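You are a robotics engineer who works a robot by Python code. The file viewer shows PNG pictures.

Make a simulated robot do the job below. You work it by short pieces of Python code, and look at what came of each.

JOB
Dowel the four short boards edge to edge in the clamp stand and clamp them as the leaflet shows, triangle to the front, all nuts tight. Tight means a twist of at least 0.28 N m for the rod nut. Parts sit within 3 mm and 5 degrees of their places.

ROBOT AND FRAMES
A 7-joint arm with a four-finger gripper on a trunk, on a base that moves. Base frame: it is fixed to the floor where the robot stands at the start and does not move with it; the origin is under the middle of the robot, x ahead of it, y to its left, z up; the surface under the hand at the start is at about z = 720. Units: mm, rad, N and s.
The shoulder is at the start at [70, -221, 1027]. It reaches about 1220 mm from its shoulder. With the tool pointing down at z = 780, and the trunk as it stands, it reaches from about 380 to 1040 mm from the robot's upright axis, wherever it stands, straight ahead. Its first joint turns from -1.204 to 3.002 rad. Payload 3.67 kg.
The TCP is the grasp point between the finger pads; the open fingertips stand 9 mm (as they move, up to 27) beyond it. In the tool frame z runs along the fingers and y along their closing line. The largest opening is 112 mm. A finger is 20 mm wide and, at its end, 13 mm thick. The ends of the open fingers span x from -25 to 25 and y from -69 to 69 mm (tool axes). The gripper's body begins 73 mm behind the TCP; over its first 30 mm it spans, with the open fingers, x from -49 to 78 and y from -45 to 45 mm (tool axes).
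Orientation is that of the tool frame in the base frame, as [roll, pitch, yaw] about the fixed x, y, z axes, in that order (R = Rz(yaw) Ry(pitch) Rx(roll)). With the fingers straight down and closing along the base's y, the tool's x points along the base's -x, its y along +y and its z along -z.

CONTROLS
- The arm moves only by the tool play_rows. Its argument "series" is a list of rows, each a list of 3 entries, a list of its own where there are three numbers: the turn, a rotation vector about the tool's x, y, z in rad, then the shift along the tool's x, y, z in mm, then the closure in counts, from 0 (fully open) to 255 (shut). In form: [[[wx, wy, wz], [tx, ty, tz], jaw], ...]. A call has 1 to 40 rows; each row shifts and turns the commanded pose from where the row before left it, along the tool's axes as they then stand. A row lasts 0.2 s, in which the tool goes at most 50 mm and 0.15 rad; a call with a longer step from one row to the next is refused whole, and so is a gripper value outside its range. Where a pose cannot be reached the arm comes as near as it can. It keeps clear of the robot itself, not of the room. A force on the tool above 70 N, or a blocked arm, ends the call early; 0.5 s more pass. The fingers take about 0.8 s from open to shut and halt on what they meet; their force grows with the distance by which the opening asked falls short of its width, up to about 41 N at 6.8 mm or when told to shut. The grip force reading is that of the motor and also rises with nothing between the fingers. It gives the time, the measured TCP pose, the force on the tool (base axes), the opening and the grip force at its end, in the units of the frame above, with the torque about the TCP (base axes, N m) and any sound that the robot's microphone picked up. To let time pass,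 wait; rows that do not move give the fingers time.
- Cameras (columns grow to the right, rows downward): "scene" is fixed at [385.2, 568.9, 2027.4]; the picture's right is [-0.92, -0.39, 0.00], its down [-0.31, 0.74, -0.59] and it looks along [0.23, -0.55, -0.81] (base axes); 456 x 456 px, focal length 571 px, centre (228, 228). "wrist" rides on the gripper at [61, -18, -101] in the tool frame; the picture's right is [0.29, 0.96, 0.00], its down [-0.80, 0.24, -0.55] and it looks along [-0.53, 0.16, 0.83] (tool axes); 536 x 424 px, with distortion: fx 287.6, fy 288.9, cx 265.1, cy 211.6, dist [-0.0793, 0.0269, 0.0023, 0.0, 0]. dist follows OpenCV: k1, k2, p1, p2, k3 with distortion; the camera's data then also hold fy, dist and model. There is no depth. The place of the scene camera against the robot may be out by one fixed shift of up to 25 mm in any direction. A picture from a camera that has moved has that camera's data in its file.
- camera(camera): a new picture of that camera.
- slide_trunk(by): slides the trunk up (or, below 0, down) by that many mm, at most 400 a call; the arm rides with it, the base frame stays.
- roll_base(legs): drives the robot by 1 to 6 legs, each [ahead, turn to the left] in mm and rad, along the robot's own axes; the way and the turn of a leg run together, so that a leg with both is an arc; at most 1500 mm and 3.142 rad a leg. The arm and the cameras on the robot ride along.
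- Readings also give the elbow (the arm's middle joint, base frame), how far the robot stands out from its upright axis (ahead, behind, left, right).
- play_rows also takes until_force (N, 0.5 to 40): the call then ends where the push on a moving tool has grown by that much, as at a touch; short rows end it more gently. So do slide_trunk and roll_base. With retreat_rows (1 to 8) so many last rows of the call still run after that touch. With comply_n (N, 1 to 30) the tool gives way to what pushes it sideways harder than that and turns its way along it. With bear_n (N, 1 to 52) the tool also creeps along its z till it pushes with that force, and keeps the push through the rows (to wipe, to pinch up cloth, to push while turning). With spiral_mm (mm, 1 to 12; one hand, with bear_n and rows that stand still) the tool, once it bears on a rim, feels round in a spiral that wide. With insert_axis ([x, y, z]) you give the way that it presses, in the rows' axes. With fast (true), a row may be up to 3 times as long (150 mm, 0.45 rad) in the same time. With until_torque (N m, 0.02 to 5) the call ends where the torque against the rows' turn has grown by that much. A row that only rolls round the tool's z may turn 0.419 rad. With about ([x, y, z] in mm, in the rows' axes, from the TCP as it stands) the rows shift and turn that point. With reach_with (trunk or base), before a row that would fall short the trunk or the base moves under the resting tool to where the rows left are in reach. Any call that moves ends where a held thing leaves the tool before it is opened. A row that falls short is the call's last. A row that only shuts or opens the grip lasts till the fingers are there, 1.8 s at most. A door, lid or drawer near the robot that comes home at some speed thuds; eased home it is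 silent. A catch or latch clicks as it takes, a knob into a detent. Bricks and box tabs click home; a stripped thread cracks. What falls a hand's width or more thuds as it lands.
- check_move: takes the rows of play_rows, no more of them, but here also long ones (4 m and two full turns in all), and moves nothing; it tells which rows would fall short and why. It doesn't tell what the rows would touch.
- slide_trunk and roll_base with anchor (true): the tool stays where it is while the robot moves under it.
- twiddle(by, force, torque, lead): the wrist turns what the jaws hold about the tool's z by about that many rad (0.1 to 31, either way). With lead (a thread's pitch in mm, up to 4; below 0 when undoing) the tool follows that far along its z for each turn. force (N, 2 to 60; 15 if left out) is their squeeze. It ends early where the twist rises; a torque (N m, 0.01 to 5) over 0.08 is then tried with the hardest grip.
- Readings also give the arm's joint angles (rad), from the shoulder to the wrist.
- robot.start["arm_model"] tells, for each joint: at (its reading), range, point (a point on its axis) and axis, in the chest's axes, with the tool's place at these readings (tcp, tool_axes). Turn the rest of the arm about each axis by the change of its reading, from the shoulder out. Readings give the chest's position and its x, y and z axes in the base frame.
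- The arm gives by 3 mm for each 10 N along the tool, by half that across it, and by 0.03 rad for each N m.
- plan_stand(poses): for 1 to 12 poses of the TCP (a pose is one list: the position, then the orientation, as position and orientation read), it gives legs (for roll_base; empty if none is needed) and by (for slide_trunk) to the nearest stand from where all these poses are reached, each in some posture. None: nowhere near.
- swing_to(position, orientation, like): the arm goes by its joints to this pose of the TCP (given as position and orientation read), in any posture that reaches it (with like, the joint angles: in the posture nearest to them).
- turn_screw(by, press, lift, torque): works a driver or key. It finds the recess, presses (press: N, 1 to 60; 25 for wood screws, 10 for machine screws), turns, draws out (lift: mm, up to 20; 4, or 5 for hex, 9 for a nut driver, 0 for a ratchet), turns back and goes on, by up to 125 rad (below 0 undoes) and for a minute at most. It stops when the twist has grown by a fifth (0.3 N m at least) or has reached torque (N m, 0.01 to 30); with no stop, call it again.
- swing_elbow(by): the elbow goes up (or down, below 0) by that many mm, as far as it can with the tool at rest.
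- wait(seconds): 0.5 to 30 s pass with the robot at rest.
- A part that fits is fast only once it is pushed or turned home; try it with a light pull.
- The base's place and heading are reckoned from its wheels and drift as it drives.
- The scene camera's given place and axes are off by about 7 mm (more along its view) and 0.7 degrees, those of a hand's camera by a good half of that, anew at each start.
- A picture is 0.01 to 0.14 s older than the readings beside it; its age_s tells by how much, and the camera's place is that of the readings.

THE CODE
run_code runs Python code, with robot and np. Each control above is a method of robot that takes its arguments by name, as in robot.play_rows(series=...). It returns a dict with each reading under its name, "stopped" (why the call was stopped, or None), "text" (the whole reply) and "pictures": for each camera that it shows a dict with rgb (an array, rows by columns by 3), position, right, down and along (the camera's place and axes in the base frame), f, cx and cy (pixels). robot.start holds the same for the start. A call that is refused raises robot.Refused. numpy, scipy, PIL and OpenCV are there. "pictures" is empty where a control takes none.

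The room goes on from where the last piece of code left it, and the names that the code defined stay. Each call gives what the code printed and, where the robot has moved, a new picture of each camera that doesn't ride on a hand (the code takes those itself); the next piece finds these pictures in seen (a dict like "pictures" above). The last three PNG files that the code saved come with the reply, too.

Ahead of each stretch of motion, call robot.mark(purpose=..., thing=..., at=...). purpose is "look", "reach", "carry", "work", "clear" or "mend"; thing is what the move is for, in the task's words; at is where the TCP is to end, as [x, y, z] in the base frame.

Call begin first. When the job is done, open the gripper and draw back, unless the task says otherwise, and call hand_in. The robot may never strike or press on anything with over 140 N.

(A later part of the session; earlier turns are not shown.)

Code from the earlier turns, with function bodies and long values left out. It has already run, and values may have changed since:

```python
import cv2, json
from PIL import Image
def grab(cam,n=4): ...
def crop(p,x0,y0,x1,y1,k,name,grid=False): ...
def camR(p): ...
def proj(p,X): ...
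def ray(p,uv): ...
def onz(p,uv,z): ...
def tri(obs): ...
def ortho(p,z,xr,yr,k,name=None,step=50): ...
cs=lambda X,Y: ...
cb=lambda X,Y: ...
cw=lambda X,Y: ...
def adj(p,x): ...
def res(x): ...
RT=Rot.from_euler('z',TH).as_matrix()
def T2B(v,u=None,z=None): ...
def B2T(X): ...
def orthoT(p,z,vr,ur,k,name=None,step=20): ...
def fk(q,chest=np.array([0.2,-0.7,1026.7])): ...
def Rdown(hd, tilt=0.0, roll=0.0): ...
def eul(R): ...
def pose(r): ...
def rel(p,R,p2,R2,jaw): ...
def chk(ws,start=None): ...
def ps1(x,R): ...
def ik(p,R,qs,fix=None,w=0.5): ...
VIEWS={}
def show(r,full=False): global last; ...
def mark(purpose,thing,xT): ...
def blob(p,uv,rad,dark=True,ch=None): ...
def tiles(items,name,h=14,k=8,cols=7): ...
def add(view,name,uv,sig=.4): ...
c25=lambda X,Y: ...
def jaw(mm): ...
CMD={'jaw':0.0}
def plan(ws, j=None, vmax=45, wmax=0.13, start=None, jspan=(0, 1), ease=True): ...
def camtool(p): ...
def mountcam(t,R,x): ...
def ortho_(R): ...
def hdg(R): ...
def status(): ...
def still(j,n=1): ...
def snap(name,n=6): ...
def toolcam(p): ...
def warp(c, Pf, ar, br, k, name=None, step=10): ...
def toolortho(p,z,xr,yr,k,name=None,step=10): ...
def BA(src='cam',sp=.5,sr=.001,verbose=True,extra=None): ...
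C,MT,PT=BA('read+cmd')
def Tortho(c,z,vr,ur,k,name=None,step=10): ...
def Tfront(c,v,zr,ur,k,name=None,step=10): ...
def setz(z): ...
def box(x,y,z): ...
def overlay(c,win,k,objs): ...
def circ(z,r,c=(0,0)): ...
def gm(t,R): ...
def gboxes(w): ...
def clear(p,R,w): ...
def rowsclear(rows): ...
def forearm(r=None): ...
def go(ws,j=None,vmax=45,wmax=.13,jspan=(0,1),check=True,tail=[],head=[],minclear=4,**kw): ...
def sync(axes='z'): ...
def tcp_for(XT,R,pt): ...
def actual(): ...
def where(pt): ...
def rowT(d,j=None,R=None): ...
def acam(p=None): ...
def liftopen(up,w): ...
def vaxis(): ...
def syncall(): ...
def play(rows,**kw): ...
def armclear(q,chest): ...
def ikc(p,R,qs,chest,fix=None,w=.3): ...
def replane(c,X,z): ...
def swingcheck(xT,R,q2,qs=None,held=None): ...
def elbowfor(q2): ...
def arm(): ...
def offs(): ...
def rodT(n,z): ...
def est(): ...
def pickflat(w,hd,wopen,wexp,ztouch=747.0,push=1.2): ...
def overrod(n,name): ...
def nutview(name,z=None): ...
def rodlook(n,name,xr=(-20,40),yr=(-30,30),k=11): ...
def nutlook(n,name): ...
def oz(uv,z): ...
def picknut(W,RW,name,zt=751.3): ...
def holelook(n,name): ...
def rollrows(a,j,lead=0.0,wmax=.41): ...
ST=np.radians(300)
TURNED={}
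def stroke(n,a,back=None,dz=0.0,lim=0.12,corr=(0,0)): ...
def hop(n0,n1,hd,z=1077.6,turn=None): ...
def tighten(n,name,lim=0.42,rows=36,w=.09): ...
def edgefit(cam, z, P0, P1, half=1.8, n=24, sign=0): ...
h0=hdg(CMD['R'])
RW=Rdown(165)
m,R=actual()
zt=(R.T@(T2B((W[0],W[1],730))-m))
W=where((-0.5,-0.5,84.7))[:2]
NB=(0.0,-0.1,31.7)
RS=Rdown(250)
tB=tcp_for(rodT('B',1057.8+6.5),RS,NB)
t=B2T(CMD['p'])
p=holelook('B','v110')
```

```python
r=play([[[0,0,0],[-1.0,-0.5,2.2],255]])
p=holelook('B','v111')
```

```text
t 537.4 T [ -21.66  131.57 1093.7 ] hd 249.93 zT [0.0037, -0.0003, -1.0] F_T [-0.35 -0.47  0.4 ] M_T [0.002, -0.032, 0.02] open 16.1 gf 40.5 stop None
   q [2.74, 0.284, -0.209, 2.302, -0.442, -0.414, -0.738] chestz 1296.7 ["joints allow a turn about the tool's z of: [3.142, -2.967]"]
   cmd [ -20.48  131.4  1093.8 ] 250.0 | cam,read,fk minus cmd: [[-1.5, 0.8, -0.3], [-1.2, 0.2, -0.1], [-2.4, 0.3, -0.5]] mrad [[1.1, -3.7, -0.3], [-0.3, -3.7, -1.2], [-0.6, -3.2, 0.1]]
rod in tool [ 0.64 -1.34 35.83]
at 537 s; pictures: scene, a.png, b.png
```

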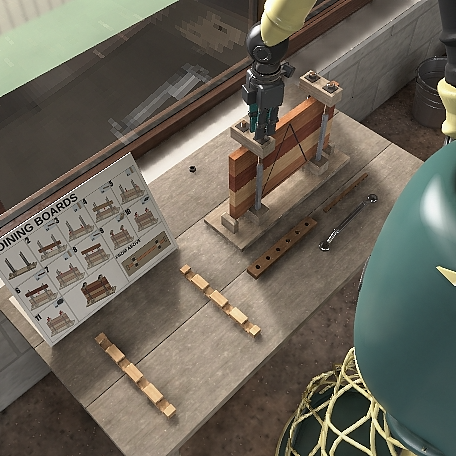

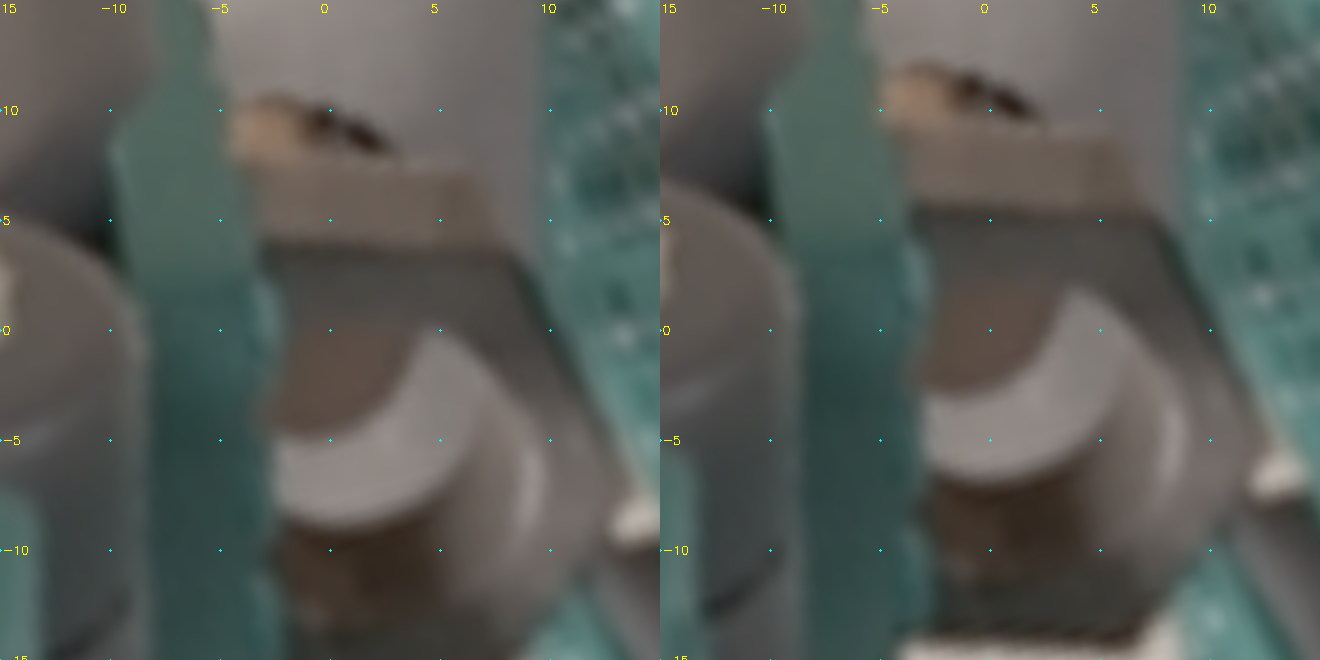

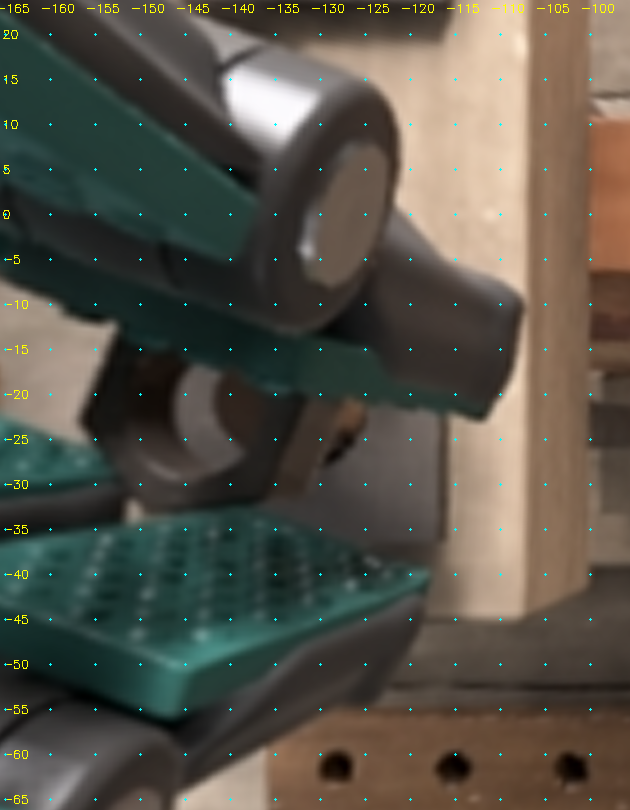

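```python
r=play([[[0,0,0],[0.1,-0.7,1.5],255]]+[rowT((0,0,-1.5))]*8,until_force=5)
sync(); p=holelook('B','v112'); print(r['force'],r['moment'])
```

```text
t 538.7 T [ -22.01  130.56 1088.4 ] hd 249.93 zT [0.0056, -0.001, -1.0] F_T [ 1.7 -1.8  0.1] M_T [-0.037, -0.015, -0.03] open 16.1 gf 40.7 stop stopped in row 4: the force on the tool changed by as much as was asked; the commanded pose now lies on the row's line, as far along as the tool got
   q [2.731, 0.283, -0.209, 2.3, -0.443, -0.403, -0.737] chestz 1296.6 ["joints allow a turn about the tool's z of: [3.142, -2.967]", "stopped in row 4: the force on the tool changed by as much as was asked; the commanded pose now lies on the row's line, as far along as the tool got"]
   cmd [ -19.86  131.07 1080.3 ] 250.0 | cam,read,fk minus cmd: [[0.5, 1.5, 7.8], [-2.2, -0.5, 8.1], [-1.1, 0.9, 9.2]] mrad [[-2.2, -5.1, -3.7], [-1.0, -5.6, -1.2], [0.2, -6.8, -0.0]]
   synced [ -19.86  131.07 1088.69]
rod in tool [ 0.84 -0.04 30.94]
[0.9, -2.3, 0.1] [-0.04, 0.0, -0.03]
at 539 s; pictures: scene, a.png, b.png
```

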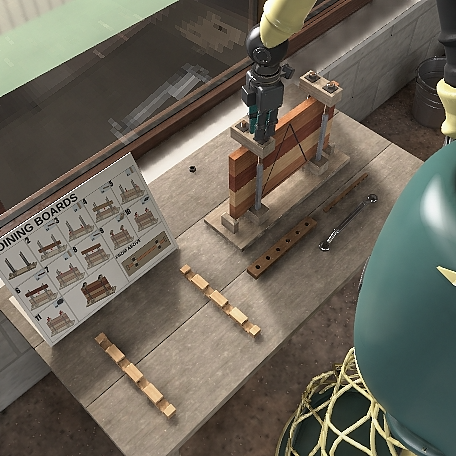

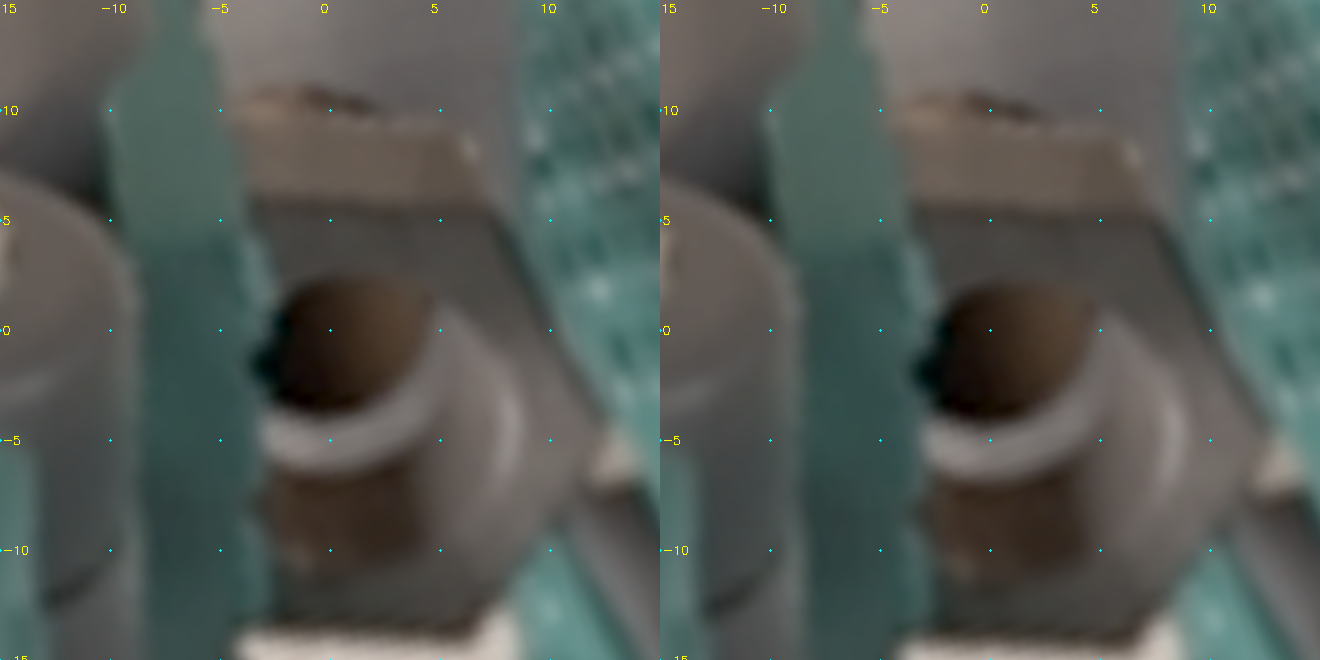

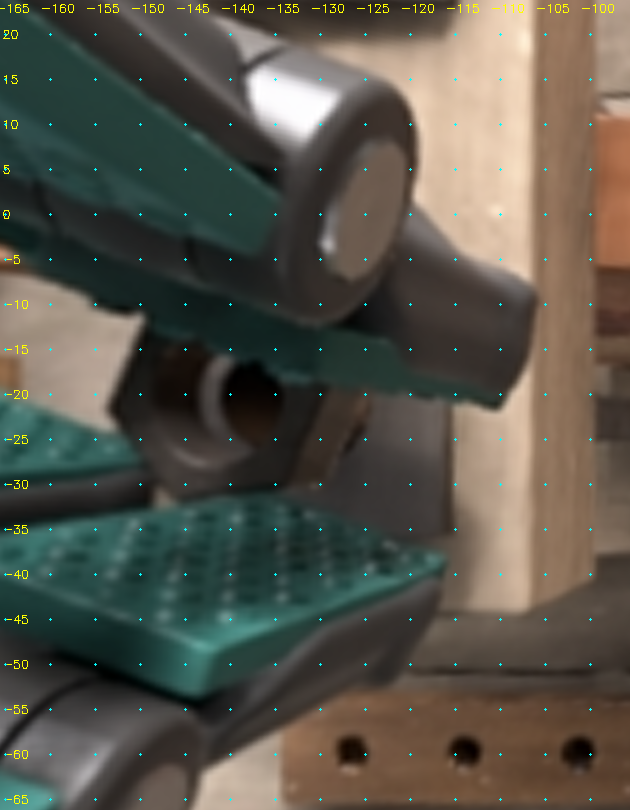

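```python
r=play([[[0,0,0],[0.9,-0.3,0.2],255]]+[rowT((0,0,-1.0))]*7,until_force=6)
sync(); p=holelook('B','v113'); print(r['force'],r['moment'])
```

```text
t 540.2 T [ -20.15  130.23 1087.3 ] hd 249.88 zT [0.0041, 0.0006, -1.0] F_T [ 1.57 -2.28 -1.4 ] M_T [-0.039, -0.037, -0.02] open 16.1 gf 40.4 stop stopped in row 5: the force on the tool changed by as much as was asked; the commanded pose now lies on the row's line, as far along as the tool got
   q [2.726, 0.284, -0.211, 2.3, -0.443, -0.4, -0.737] chestz 1296.7 ["joints allow a turn about the tool's z of: [3.142, -2.967]", "stopped in row 5: the force on the tool changed by as much as was asked; the commanded pose now lies on the row's line, as far along as the tool got"]
   cmd [ -19.88  130.12 1081.49] 250.0 | cam,read,fk minus cmd: [[0.8, 0.9, 5.1], [-0.3, 0.1, 5.8], [-1.4, 0.7, 5.5]] mrad [[-0.1, -4.1, -2.5], [0.6, -4.1, -2.2], [-0.3, -4.2, -2.2]]
   synced [ -19.88  130.12 1087.14]
rod in tool [ 0.21  0.89 29.32]
[0.6, -2.7, -1.4] [-0.05, -0.02, -0.02]
at 540 s; pictures: scene, a.png, b.png
```

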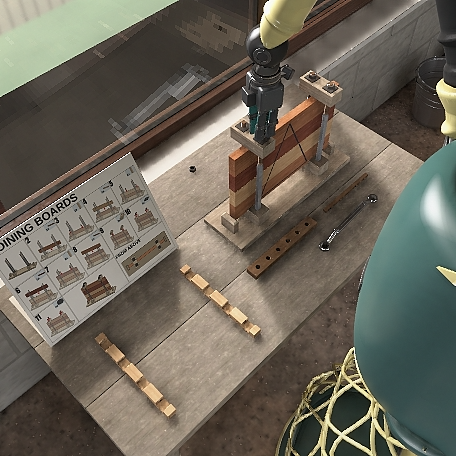

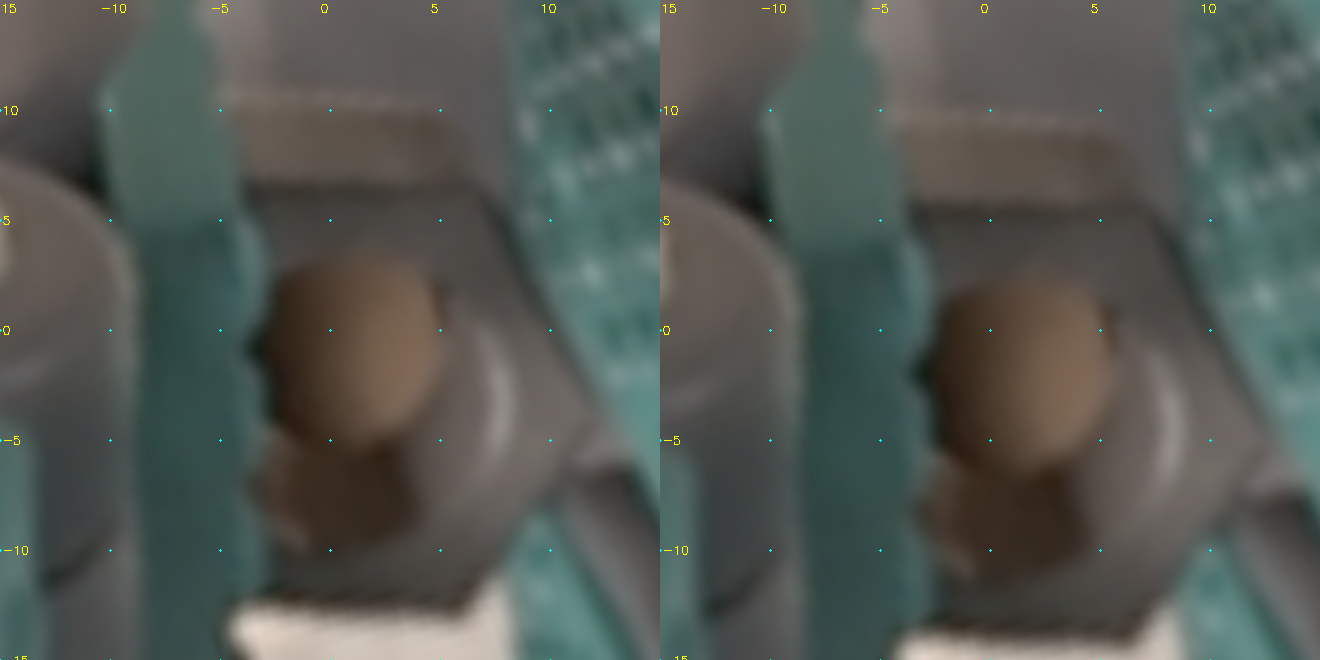

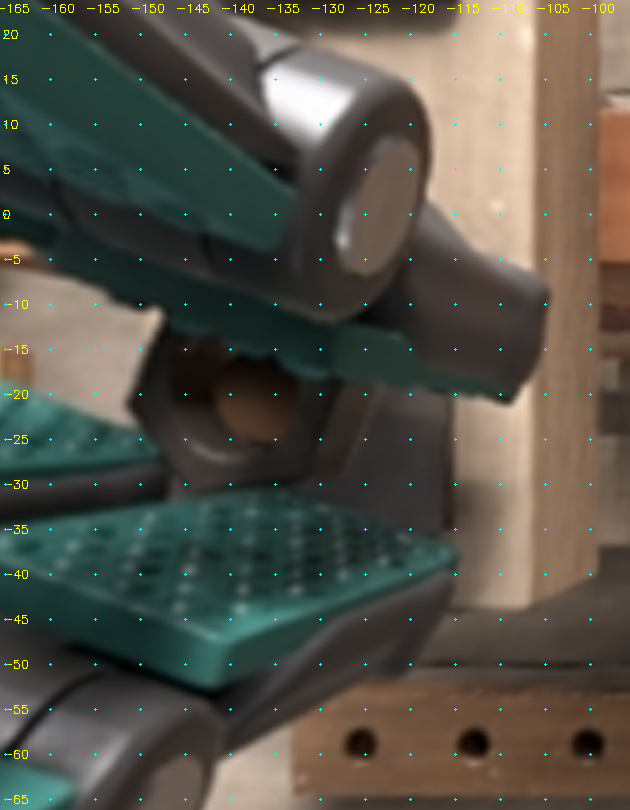

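```python
mark('work','rod nut',tcp_for(rodT('B',1046.4),RS,NB))
a=np.radians(165); rows=rollrows(a,255,1.75); d=CMD['R'].T@RT@np.array([0,-.3,-1.2]); rows=[[[0,0,.05],d.tolist(),255]]+rollrows(a-.05,255,1.75)
r=play(rows,until_torque=0.15); print(r['force'],r['moment']); TURNED['B']=a
if not r['stopped']:
    p=nutlook('B','v114')
    r=stroke('B',ST)
p=nutlook('B','v115'); print(TURNED)
```

```text
t 542.3 T [ -21.29  130.64 1086.4 ] hd 84.97 zT [0.0038, 0.0027, -1.0] F_T [1.43 1.01 2.3 ] M_T [0.114, -0.148, 0.03] open 16.1 gf 41.0 stop None
   q [2.569, -0.155, -0.464, 2.299, 0.829, -0.515, 0.955] chestz 1297.4 ["joints allow a turn about the tool's z of: [0.349, -5.934]"]
   cmd [ -19.88  129.82 1085.15] 85.0 | cam,read,fk minus cmd: [[-0.6, 2.7, 1.2], [-1.4, 0.8, 1.3], [-1.5, 1.0, 1.5]] mrad [[3.0, -3.7, -1.1], [2.7, -3.8, -0.6], [4.6, -2.6, -1.3]]
[1.7, 0.4, 2.3] [0.05, -0.18, 0.03]
rod in tool [-0.6   0.07 28.77] [ -21.31  131.1  1086.57] 84.94396364839258
t 547.0 T [ -21.81  131.4  1084.6 ] hd 24.86 zT [0.0002, -0.0005, -1.0] F_T [ 2.66 -0.44 -0.1 ] M_T [-0.022, -0.052, -0.02] open 16.3 gf 14.7 stop None
   q [2.77, 0.756, 0.026, 2.299, -1.171, -0.782, -2.461] chestz 1298.7 ["joints allow a turn about the tool's z of: [5.585, -0.698]"]
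   cmd [ -19.88  129.82 1085.15] 25.0 | cam,read,fk minus cmd: [[-0.7, 2.4, -0.2], [-1.9, 1.6, -0.5], [-1.1, 0.6, 1.1]] mrad [[1.2, -1.3, -3.5], [-0.5, -0.2, -2.4], [-0.7, -0.7, -1.1]]
t 550.2 T [ -20.73  130.32 1082.1 ] hd 84.97 zT [0.0066, -0.0006, -1.0] F_T [ 0.66 -3.51 -0.7 ] M_T [-0.045, 0.004, 0.03] open 16.1 gf 14.9 stop None
   q [2.567, -0.155, -0.459, 2.3, 0.829, -0.503, 0.96] chestz 1298.3 ["joints allow a turn about the tool's z of: [0.349, -5.934]"]
   cmd [ -19.88  129.82 1083.69] 85.0 | cam,read,fk minus cmd: [[-0.5, 2.3, -0.7], [-0.8, 0.5, -1.6], [-0.3, 0.9, 1.8]] mrad [[-3.3, -6.4, -5.3], [-0.6, -6.6, -0.6], [-1.4, -7.0, -2.6]]
   twist 0.03 force [-0.7, -3.5, -0.7]
rod in tool [-0.26 -0.65 25.69] [ -20.7   130.85 1083.49] 84.83808067332886
{'C': np.float64(25.132741228718345), 'B': np.float64(8.115781021773632)}
at 550 s; pictures: scene, b.png, a.png
```

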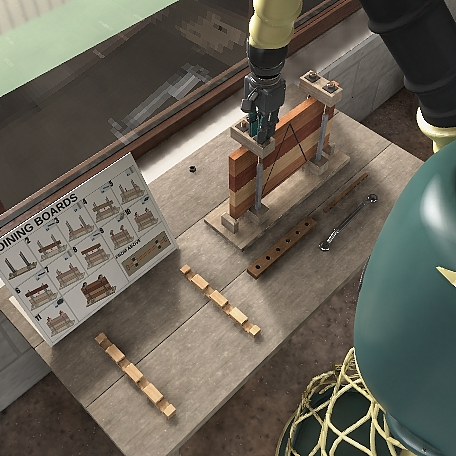

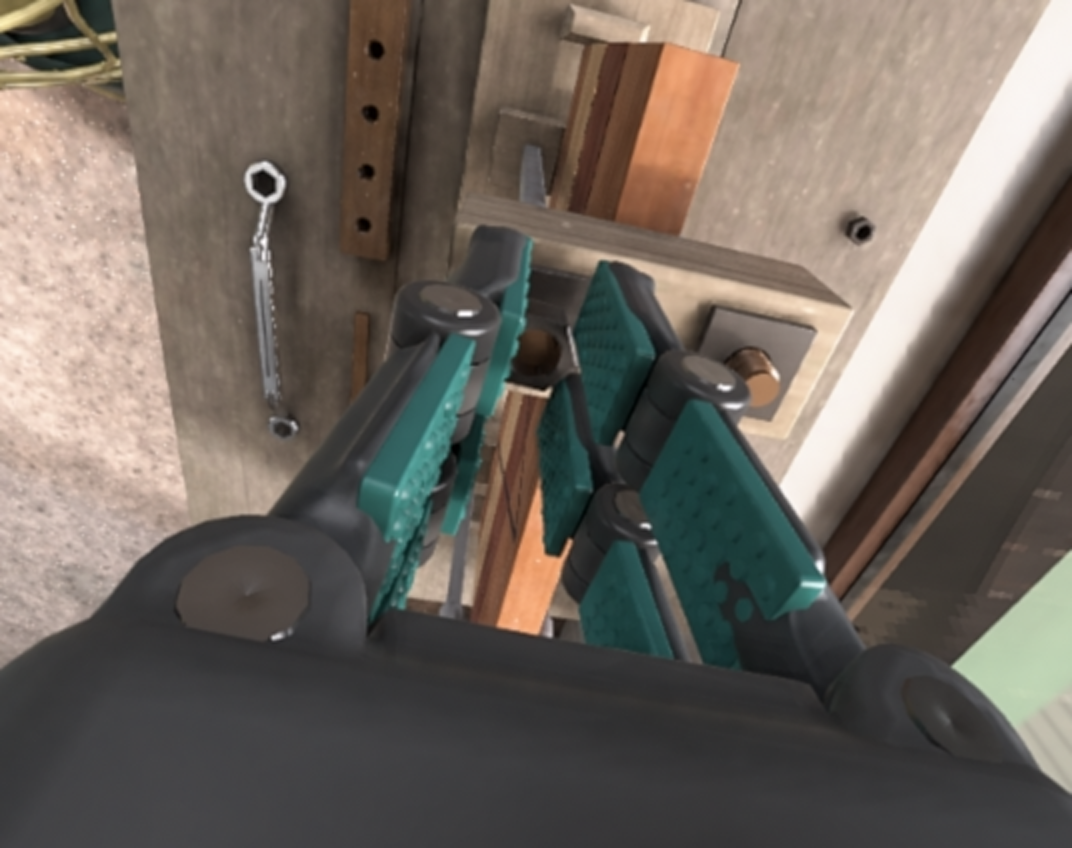

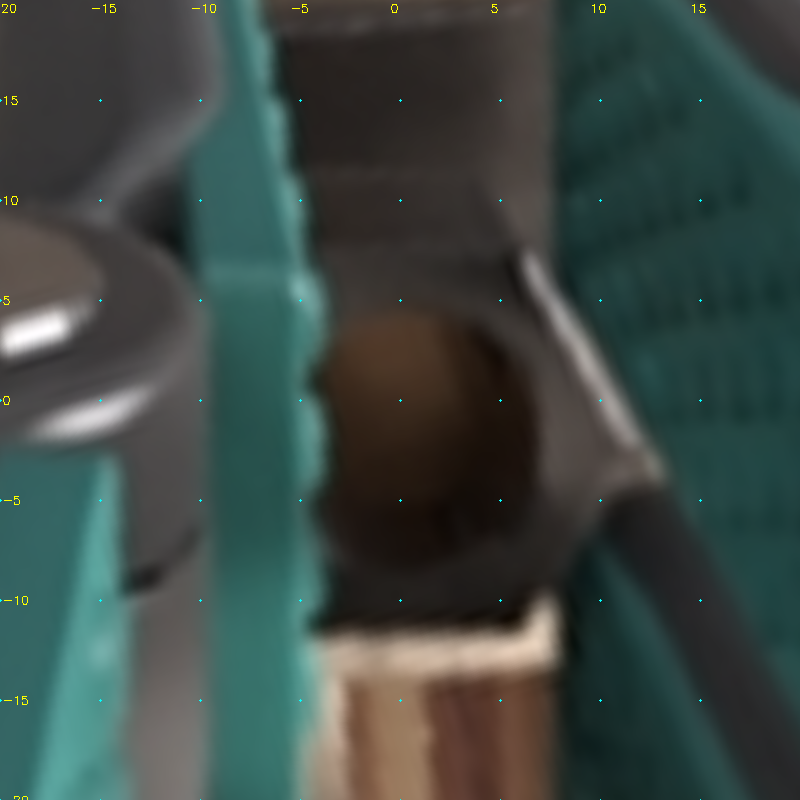

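```python
for i in range(3):
    r=stroke('B',ST)
    if r['stopped']: break
p=nutlook('B','v116'); print(TURNED)
q=snap('v116b',16); q['act']=p['act']; q2=dict(q,rgb=(255*(q['rgb']/255.)**.55).astype(np.uint8)); toolortho(q2,p['rt'][2],(-20,20),(-20,20),20,'a.png',5);
```

```text
t 554.9 T [ -20.75  130.1  1082.5 ] hd 25.09 zT [0.0025, 0.0018, -1.0] F_T [ 0.24 -0.87 -0.2 ] M_T [-0.024, -0.021, 0.01] open 16.1 gf 15.8 stop None
   q [2.77, 0.764, 0.03, 2.3, -1.182, -0.787, -2.457] chestz 1298.2 ["joints allow a turn about the tool's z of: [5.76, -0.698]"]
   cmd [ -19.88  129.82 1083.69] 25.0 | cam,read,fk minus cmd: [[-1.8, 2.9, -0.1], [-0.9, 0.3, -1.2], [-0.8, 0.7, 1.9]] mrad [[1.8, -2.7, 0.6], [1.8, -2.5, 1.6], [0.2, -4.1, 3.1]]
t 558.1 T [ -21.77  131.3  1081.8 ] hd 84.8 zT [0.0075, -0.0017, -1.0] F_T [ 2.68 -1.29  0.9 ] M_T [-0.08, 0.011, 0.03] open 16.1 gf 15.0 stop None
   q [2.569, -0.15, -0.456, 2.302, 0.822, -0.496, 0.965] chestz 1296.8 ["joints allow a turn about the tool's z of: [0.524, -5.934]"]
   cmd [ -19.88  129.82 1082.23] 85.0 | cam,read,fk minus cmd: [[0.3, 2.1, -0.5], [-1.9, 1.5, -0.4], [-1.7, -0.1, 1.3]] mrad [[-0.7, -8.0, -5.0], [-1.7, -7.5, -3.6], [-3.0, -7.6, -2.5]]
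   twist 0.03 force [2.0, -2.2, 0.9]
t 562.6 T [ -21.83  131.17 1082.  ] hd 25.21 zT [0.0007, -0.0014, -1.0] F_T [ 2.34 -0.46  1.1 ] M_T [0.021, -0.024, 0.02] open 16.2 gf 15.9 stop None
   q [2.761, 0.771, 0.038, 2.299, -1.19, -0.796, -2.45] chestz 1297.0 ["joints allow a turn about the tool's z of: [5.76, -0.698]"]
   cmd [ -19.88  129.82 1082.23] 25.0 | cam,read,fk minus cmd: [[-0.5, 2.4, 0.5], [-1.9, 1.4, -0.2], [-1.6, 1.1, -0.5]] mrad [[-0.9, 0.5, 0.7], [-1.4, -0.7, 3.6], [-3.8, 0.3, 3.7]]
t 565.9 T [ -21.34  129.97 1080.6 ] hd 84.68 zT [0.0027, 0.0008, -1.0] F_T [ 2.54  1.46 -0.5 ] M_T [-0.02, -0.03, -0.01] open 15.9 gf 15.7 stop None
   q [2.569, -0.14, -0.449, 2.3, 0.812, -0.489, 0.979] chestz 1297.5 ["joints allow a turn about the tool's z of: [0.524, -5.934]"]
   cmd [ -19.88  129.82 1080.77] 85.0 | cam,read,fk minus cmd: [[-1.0, 3.8, 0.7], [-1.5, 0.1, -0.2], [-0.4, 1.5, 1.2]] mrad [[-1.2, -4.6, -7.5], [0.8, -2.7, -5.6], [0.4, -6.0, -6.5]]
   twist -0.01 force [2.9, 0.4, -0.5]
t 570.2 T [ -20.77  130.96 1082.8 ] hd 25.21 zT [0.0057, 0.002, -1.0] F_T [ 1.11 -0.09  0.7 ] M_T [-0.002, -0.022, -0.01] open 15.9 gf 15.7 stop None
   q [2.766, 0.777, 0.037, 2.3, -1.196, -0.796, -2.447] chestz 1297.0 ["joints allow a turn about the tool's z of: [5.76, -0.698]"]
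   cmd [ -19.88  129.82 1080.77] 25.0 | cam,read,fk minus cmd: [[-0.2, 2.5, 0.6], [-0.9, 1.1, 2.0], [-1.0, 1.0, 2.1]] mrad [[2.2, -3.9, 1.6], [2.0, -5.7, 3.6], [1.1, -5.1, 2.9]]
t 573.4 T [ -20.51  130.84 1080.3 ] hd 84.74 zT [0.0056, -0.0005, -1.0] F_T [ 1.34 -1.72  0.  ] M_T [-0.004, 0.063, 0.04] open 15.9 gf 14.6 stop None
   q [2.574, -0.127, -0.438, 2.3, 0.784, -0.476, 1.005] chestz 1297.1 ["joints allow a turn about the tool's z of: [0.524, -5.934]"]
   cmd [ -19.88  129.82 1079.31] 85.0 | cam,read,fk minus cmd: [[-1.6, 1.2, 0.6], [-0.6, 1.0, 1.0], [-0.9, 1.6, 1.6]] mrad [[-2.2, -5.8, -6.5], [-0.5, -5.6, -4.6], [-0.5, -5.4, -5.7]]
   twist 0.04 force [0.6, -2.1, 0.0]
rod in tool [-0.33 -0.19 22.67] [ -21.1   130.94 1080.47] 84.68104020706917
{'C': np.float64(25.132741228718345), 'B': np.float64(23.8237442897226)}
at 573 s; pictures: scene, b.png, a.png
```

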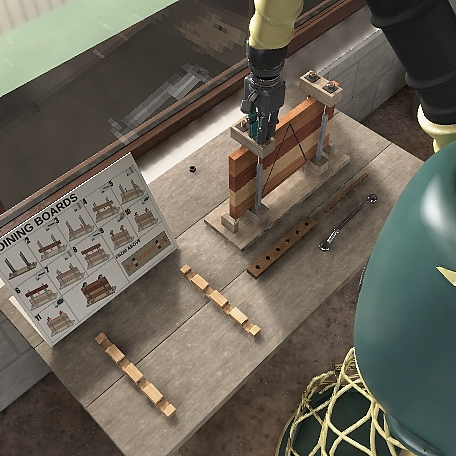

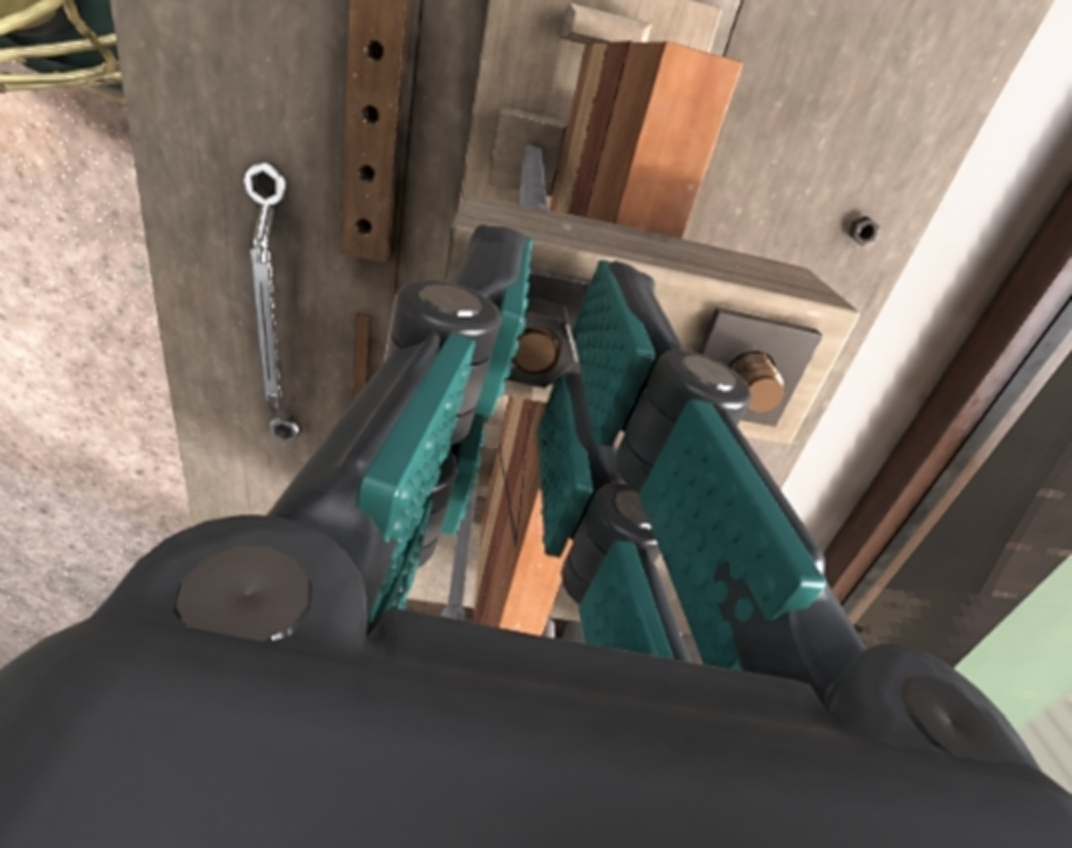

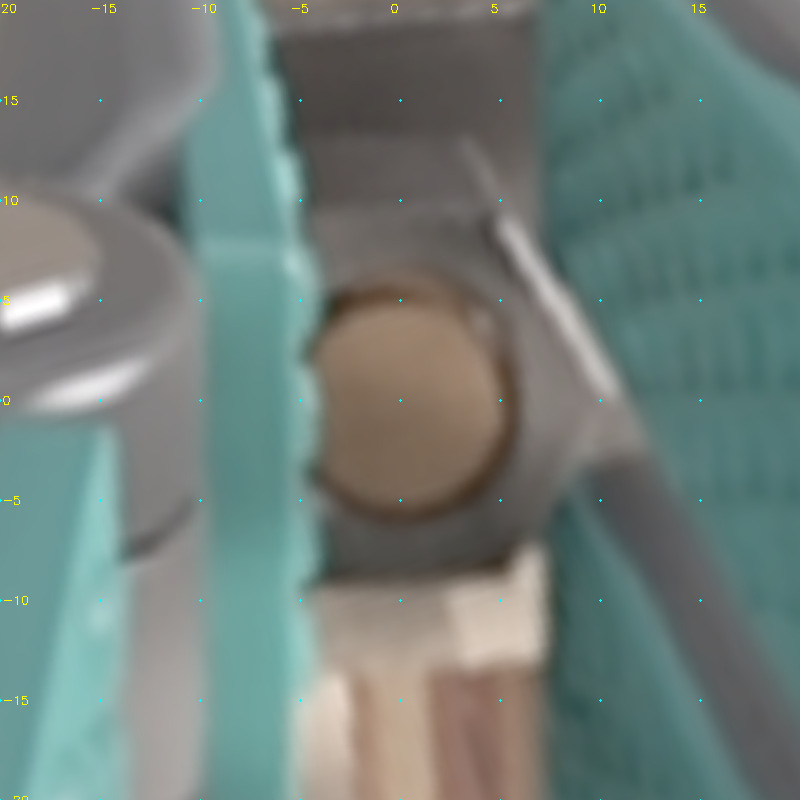

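```python
ims=[]
for k in('v90','v101','v91','v116b','v105','v92'):
    q=VIEWS[k]; z=q['rt'][2] if 'rt' in q else VIEWS['v116']['rt'][2]
    g=q['rgb'].astype(float); s_=np.percentile(g[160:200,250:285],97); g=(255*np.clip(g/s_/1.15,0,1)**.7).astype(np.uint8)
    im=toolortho(dict(q,rgb=g),z,(-12,16),(-3.5,3.5),32,None,1); cv2.putText(im,k,(60,40),0,.7,(255,255,0),2); ims.append(im)
Image.fromarray(np.hstack(ims)).save('a.png')
```

```text
at 573 s; pictures: a.png
```

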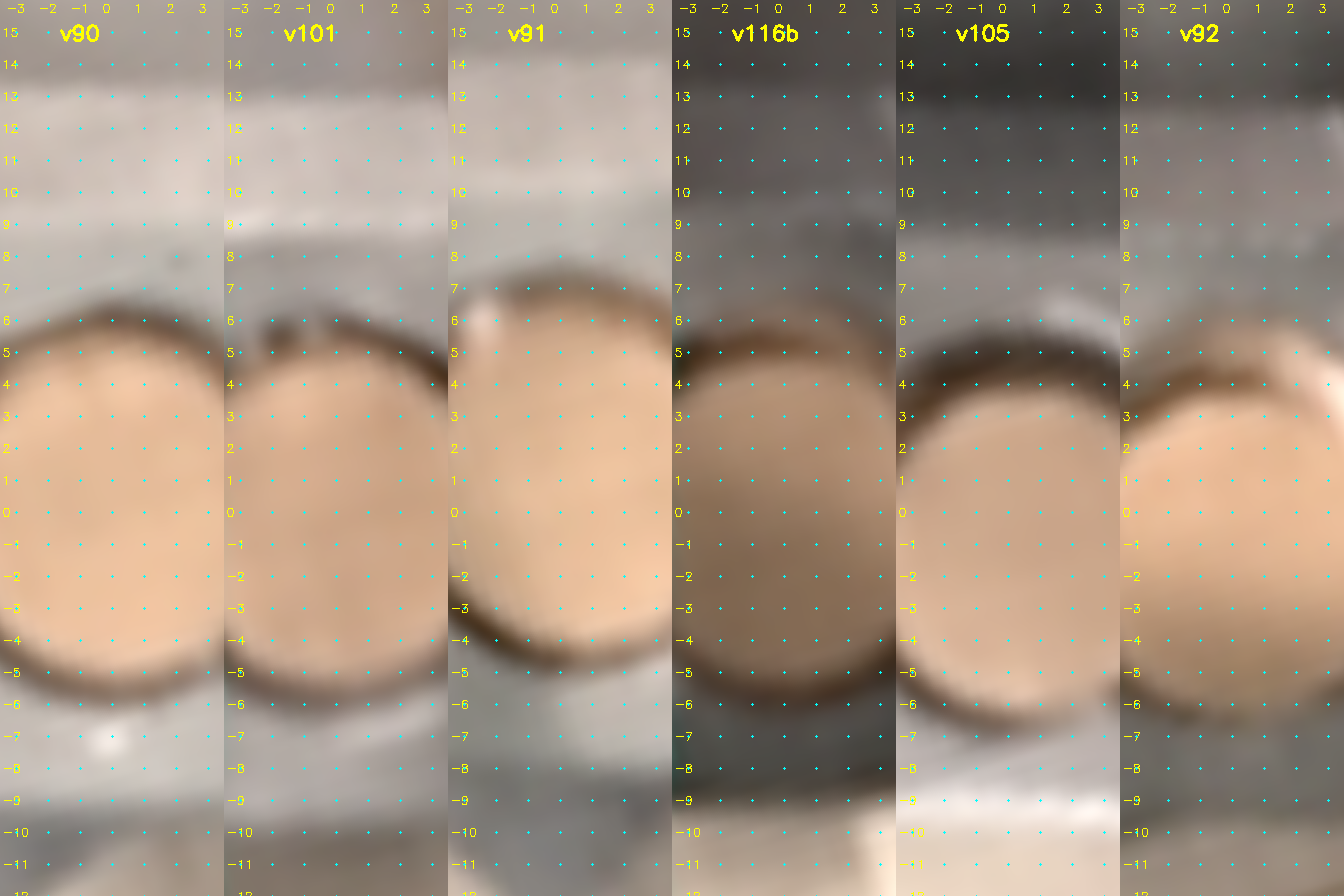

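```python
r=stroke('B',3.1,back=np.pi)
p=nutlook('B','v117'); HB=hdg(p['act'][1]); print(HB)
ims=[]
for k in('v116','v117'):
    q=VIEWS[k]; g=(255*(q['rgb']/255.)**.6).astype(np.uint8); cam=dict(mountcam(*q['act'],MT),rgb=g); ims.append(Tortho(cam,1046.4,(-45,68),(103,158),9,None,5))
Image.fromarray(np.hstack(ims)).save('c.png')
cam=dict(mountcam(*p['act'],MT),rgb=p['rgb']); Tortho(cam,730,(230,280),(100,150),12,'b.png',5);
```

```text
t 576.8 T [ -20.51  130.84 1079.9 ] hd 265.0 zT [0.004, 0.0047, -1.0] F_T [ 2.51 -1.14  1.7 ] M_T [-0.011, 0.028, 0.03] open 15.9 gf 16.1 stop None
   q [2.728, 0.36, -0.175, 2.3, -0.635, -0.428, -0.826] chestz 1297.1 ["joints allow a turn about the tool's z of: [3.665, -2.793]"]
   cmd [ -19.88  129.82 1079.31] 265.0 | cam,read,fk minus cmd: [[0.8, 0.9, 0.8], [-0.6, 1.0, 0.6], [-1.3, 1.3, 1.9]] mrad [[3.1, -4.1, -2.8], [4.7, -4.0, 0.0], [1.8, -3.8, 1.2]]
t 579.0 T [ -20.54  130.4  1078.6 ] hd 87.03 zT [0.0017, 0.0019, -1.0] F_T [ 1.33 -3.02  1.4 ] M_T [-0.019, 0.046, -0.01] open 15.9 gf 15.9 stop None
   q [2.576, -0.115, -0.435, 2.299, 0.768, -0.471, 0.977] chestz 1297.1 ["joints allow a turn about the tool's z of: [0.698, -5.76]"]
   cmd [ -19.88  129.82 1078.45] 87.38 | cam,read,fk minus cmd: [[-1.2, 1.8, 0.5], [-0.7, 0.6, 0.1], [-1.0, 0.7, 1.7]] mrad [[1.5, -2.8, -8.1], [1.9, -1.7, -6.2], [1.7, -3.1, -9.0]]
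   twist -0.01 force [0.1, -3.3, 1.4]
rod in tool [-0.1  -0.2  21.49] [ -21.05  130.66 1079.29] 86.93956019373674
86.93956019373674
at 579 s; pictures: scene, a.png, c.png, b.png
```

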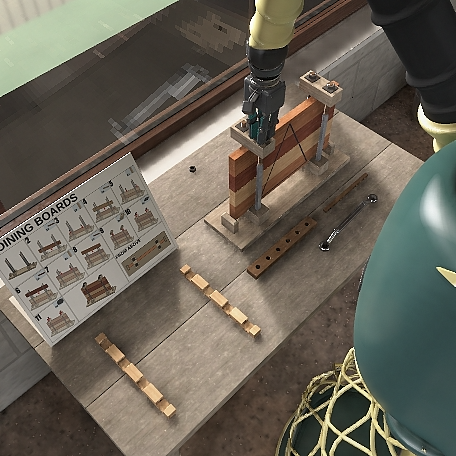

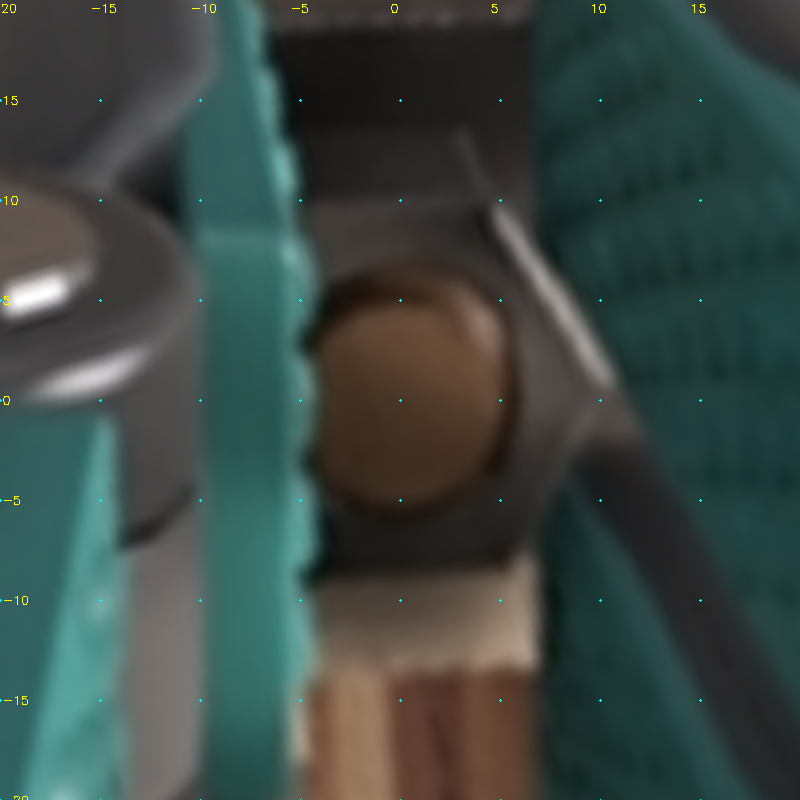

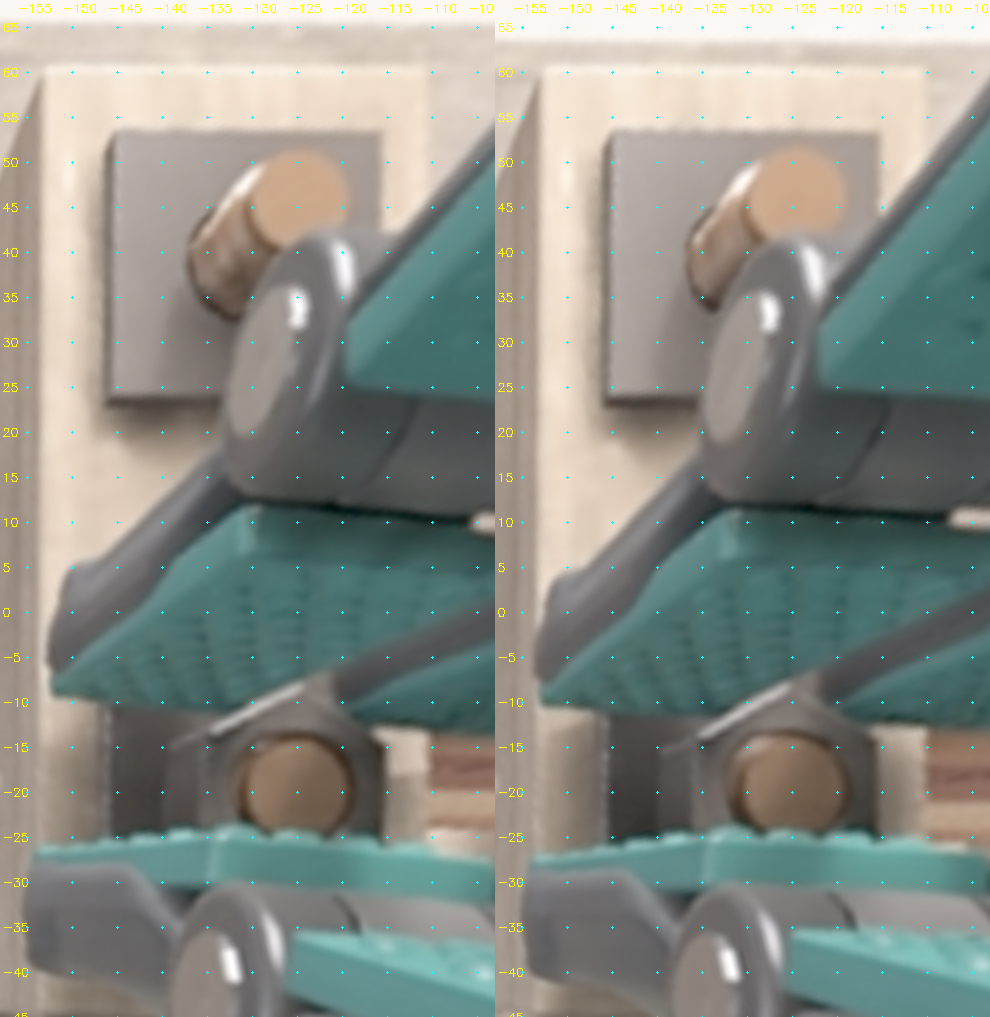

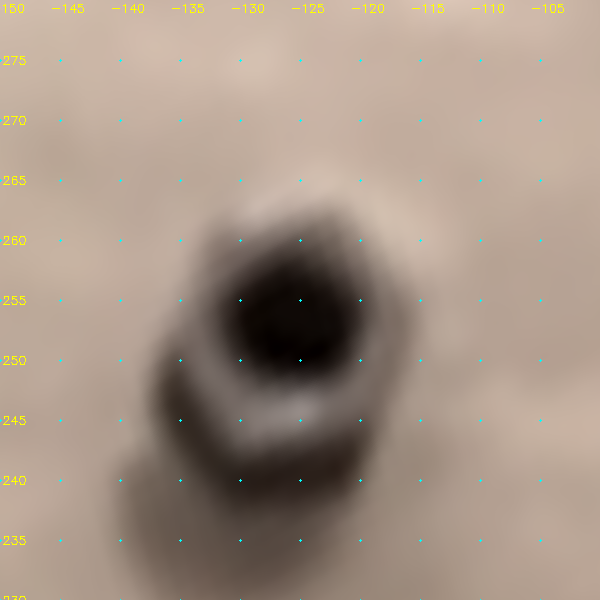

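```python
mark('clear','rod nut',(-21,131,1102))
t=B2T(CMD['p']); h0=hdg(CMD['R'])
play(still(jaw(29)))
W=np.array([253.6,125.4]); RW=Rdown(189)
mark('reach','rod nut',(W[0],W[1],751))
r=go([((t[0],t[1],1100),Rdown(h0+5)),((t[0]+45,t[1],1110),Rdown(h0+18)),((170,127,1085),Rdown(135)),((W[0]-5,W[1],960),Rdown(165)),((W[0],W[1],815),RW)],j=jaw(32),jspan=(.3,1),vmax=44,wmax=.148,minclear=-99)
print(arm(),where((0,0,0)))
p=snap('v118'); m,R=actual(); zt=(R.T@(T2B((W[0],W[1],730))-m)); print(zt)
toolortho(p,zt[2],(-20,20),(-20,20),18,'b.png',5);
```

```text
t 580.3 T [ -21.9   130.82 1078.3 ] hd 87.49 zT [0.0017, 0.0019, -1.0] F_T [-0.58  0.63 -0.2 ] M_T [0.024, 0.021, -0.01] open 28.4 gf 0.1 stop None
   q [2.576, -0.112, -0.433, 2.3, 0.764, -0.468, 0.969] chestz 1296.5 ['mean force: [0.16, -0.25, 0.19]', "joints allow a turn about the tool's z of: [0.698, -5.76]"]
   cmd [ -19.88  129.82 1078.45] 87.38 | cam,read,fk minus cmd: [[-2.0, 1.7, 0.4], [-2.0, 1.0, -0.2], [-1.5, -0.4, 0.3]] mrad [[1.4, -1.7, 1.0], [1.9, -1.7, 1.8], [1.8, -2.0, 2.6]]
rows 14 rod clearance (-6.0, 'tip', 0)
t 583.7 T [255.57 124.5  816.9 ] hd 188.79 zT [-0.0002, 0.0016, -1.0] F_T [-0.58  0.09  0.3 ] M_T [-0.017, 0.015, 0.0] open 29.9 gf 0.1 stop None
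   q [1.951, 0.311, -0.145, 1.45, 0.049, -0.482, -0.154] chestz 1298.1 ["joints allow a turn about the tool's z of: [3.84, -3.665]"]
   cmd [253.6 125.4 815. ] 189.0 | cam,read,fk minus cmd: [[1.9, 1.5, 2.3], [2.0, -0.9, 1.9], [1.9, -0.7, 3.0]] mrad [[3.3, 0.4, -4.4], [1.6, 0.2, -3.7], [0.9, -0.5, -5.1]]
   forearm clearance 121.1
124.4 [255.29 125.14 817.46]
[ 1.66  0.35 87.46]
at 584 s; pictures: scene, b.png
```

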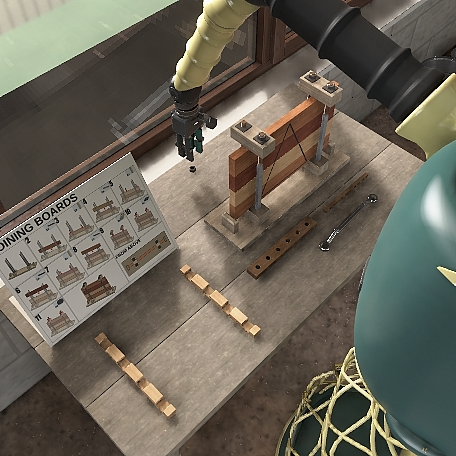

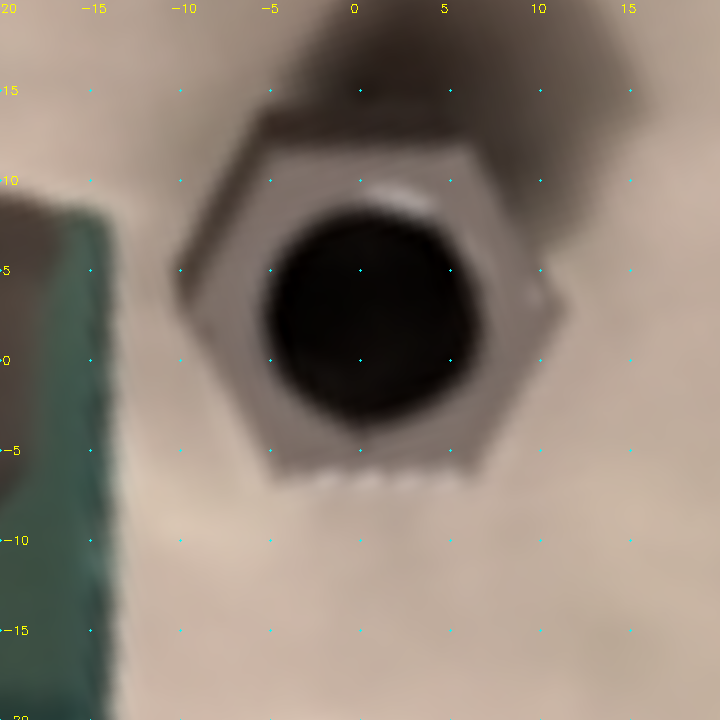

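```python
W=where((2.5,0.8,87.5))[:2]; print(W)
p=picknut(W,Rdown(189),'v119',zt=752.0)
```

```text
[252.7  125.72]
rows 5 rod clearance (117.1, 'cam', 3)
t 585.2 T [252.  126.4 750.5] hd 188.67 zT [-0.0001, 0.0006, -1.0] F_T [-0.3  0.2 -0.4] M_T [0.004, -0.009, 0.0] open 29.9 gf 0.0 stop None
   q [1.836, 0.321, -0.108, 1.382, 0.056, -0.44, -0.157] chestz 1298.1 ["joints allow a turn about the tool's z of: [3.84, -3.665]"]
   cmd [251.68 125.88 750.52] 189.0 | cam,read,fk minus cmd: [[2.0, 1.9, 0.1], [0.3, 0.5, -0.0], [0.1, 0.5, 1.4]] mrad [[3.3, 0.5, -6.5], [0.6, 0.1, -5.7], [2.2, -0.6, -5.2]]
   forearm clearance 88.1
nut in tool [-0.33 -1.04 21.1 ] arm 94.9
t 586.1 T [253.   126.05 750.5 ] hd 189.3 zT [0.0055, -0.0027, -1.0] F_T [0.74 0.3  0.5 ] M_T [0.017, 0.039, 0.0] open 16.1 gf 41.2 stop None
   q [1.836, 0.318, -0.112, 1.384, 0.051, -0.433, -0.161] chestz 1298.1 ["joints allow a turn about the tool's z of: [3.84, -3.665]"]
   cmd [251.92 125.39 750.62] 189.0 | cam,read,fk minus cmd: [[1.1, 2.4, -0.1], [1.1, 0.7, -0.1], [0.4, -0.6, 0.9]] mrad [[-3.0, -5.8, 2.6], [-2.8, -5.5, 5.3], [-4.6, -5.8, 5.1]]
nut top in tool [ 0.05 -0.24 20.44]
at 586 s; pictures: scene, b.png
```

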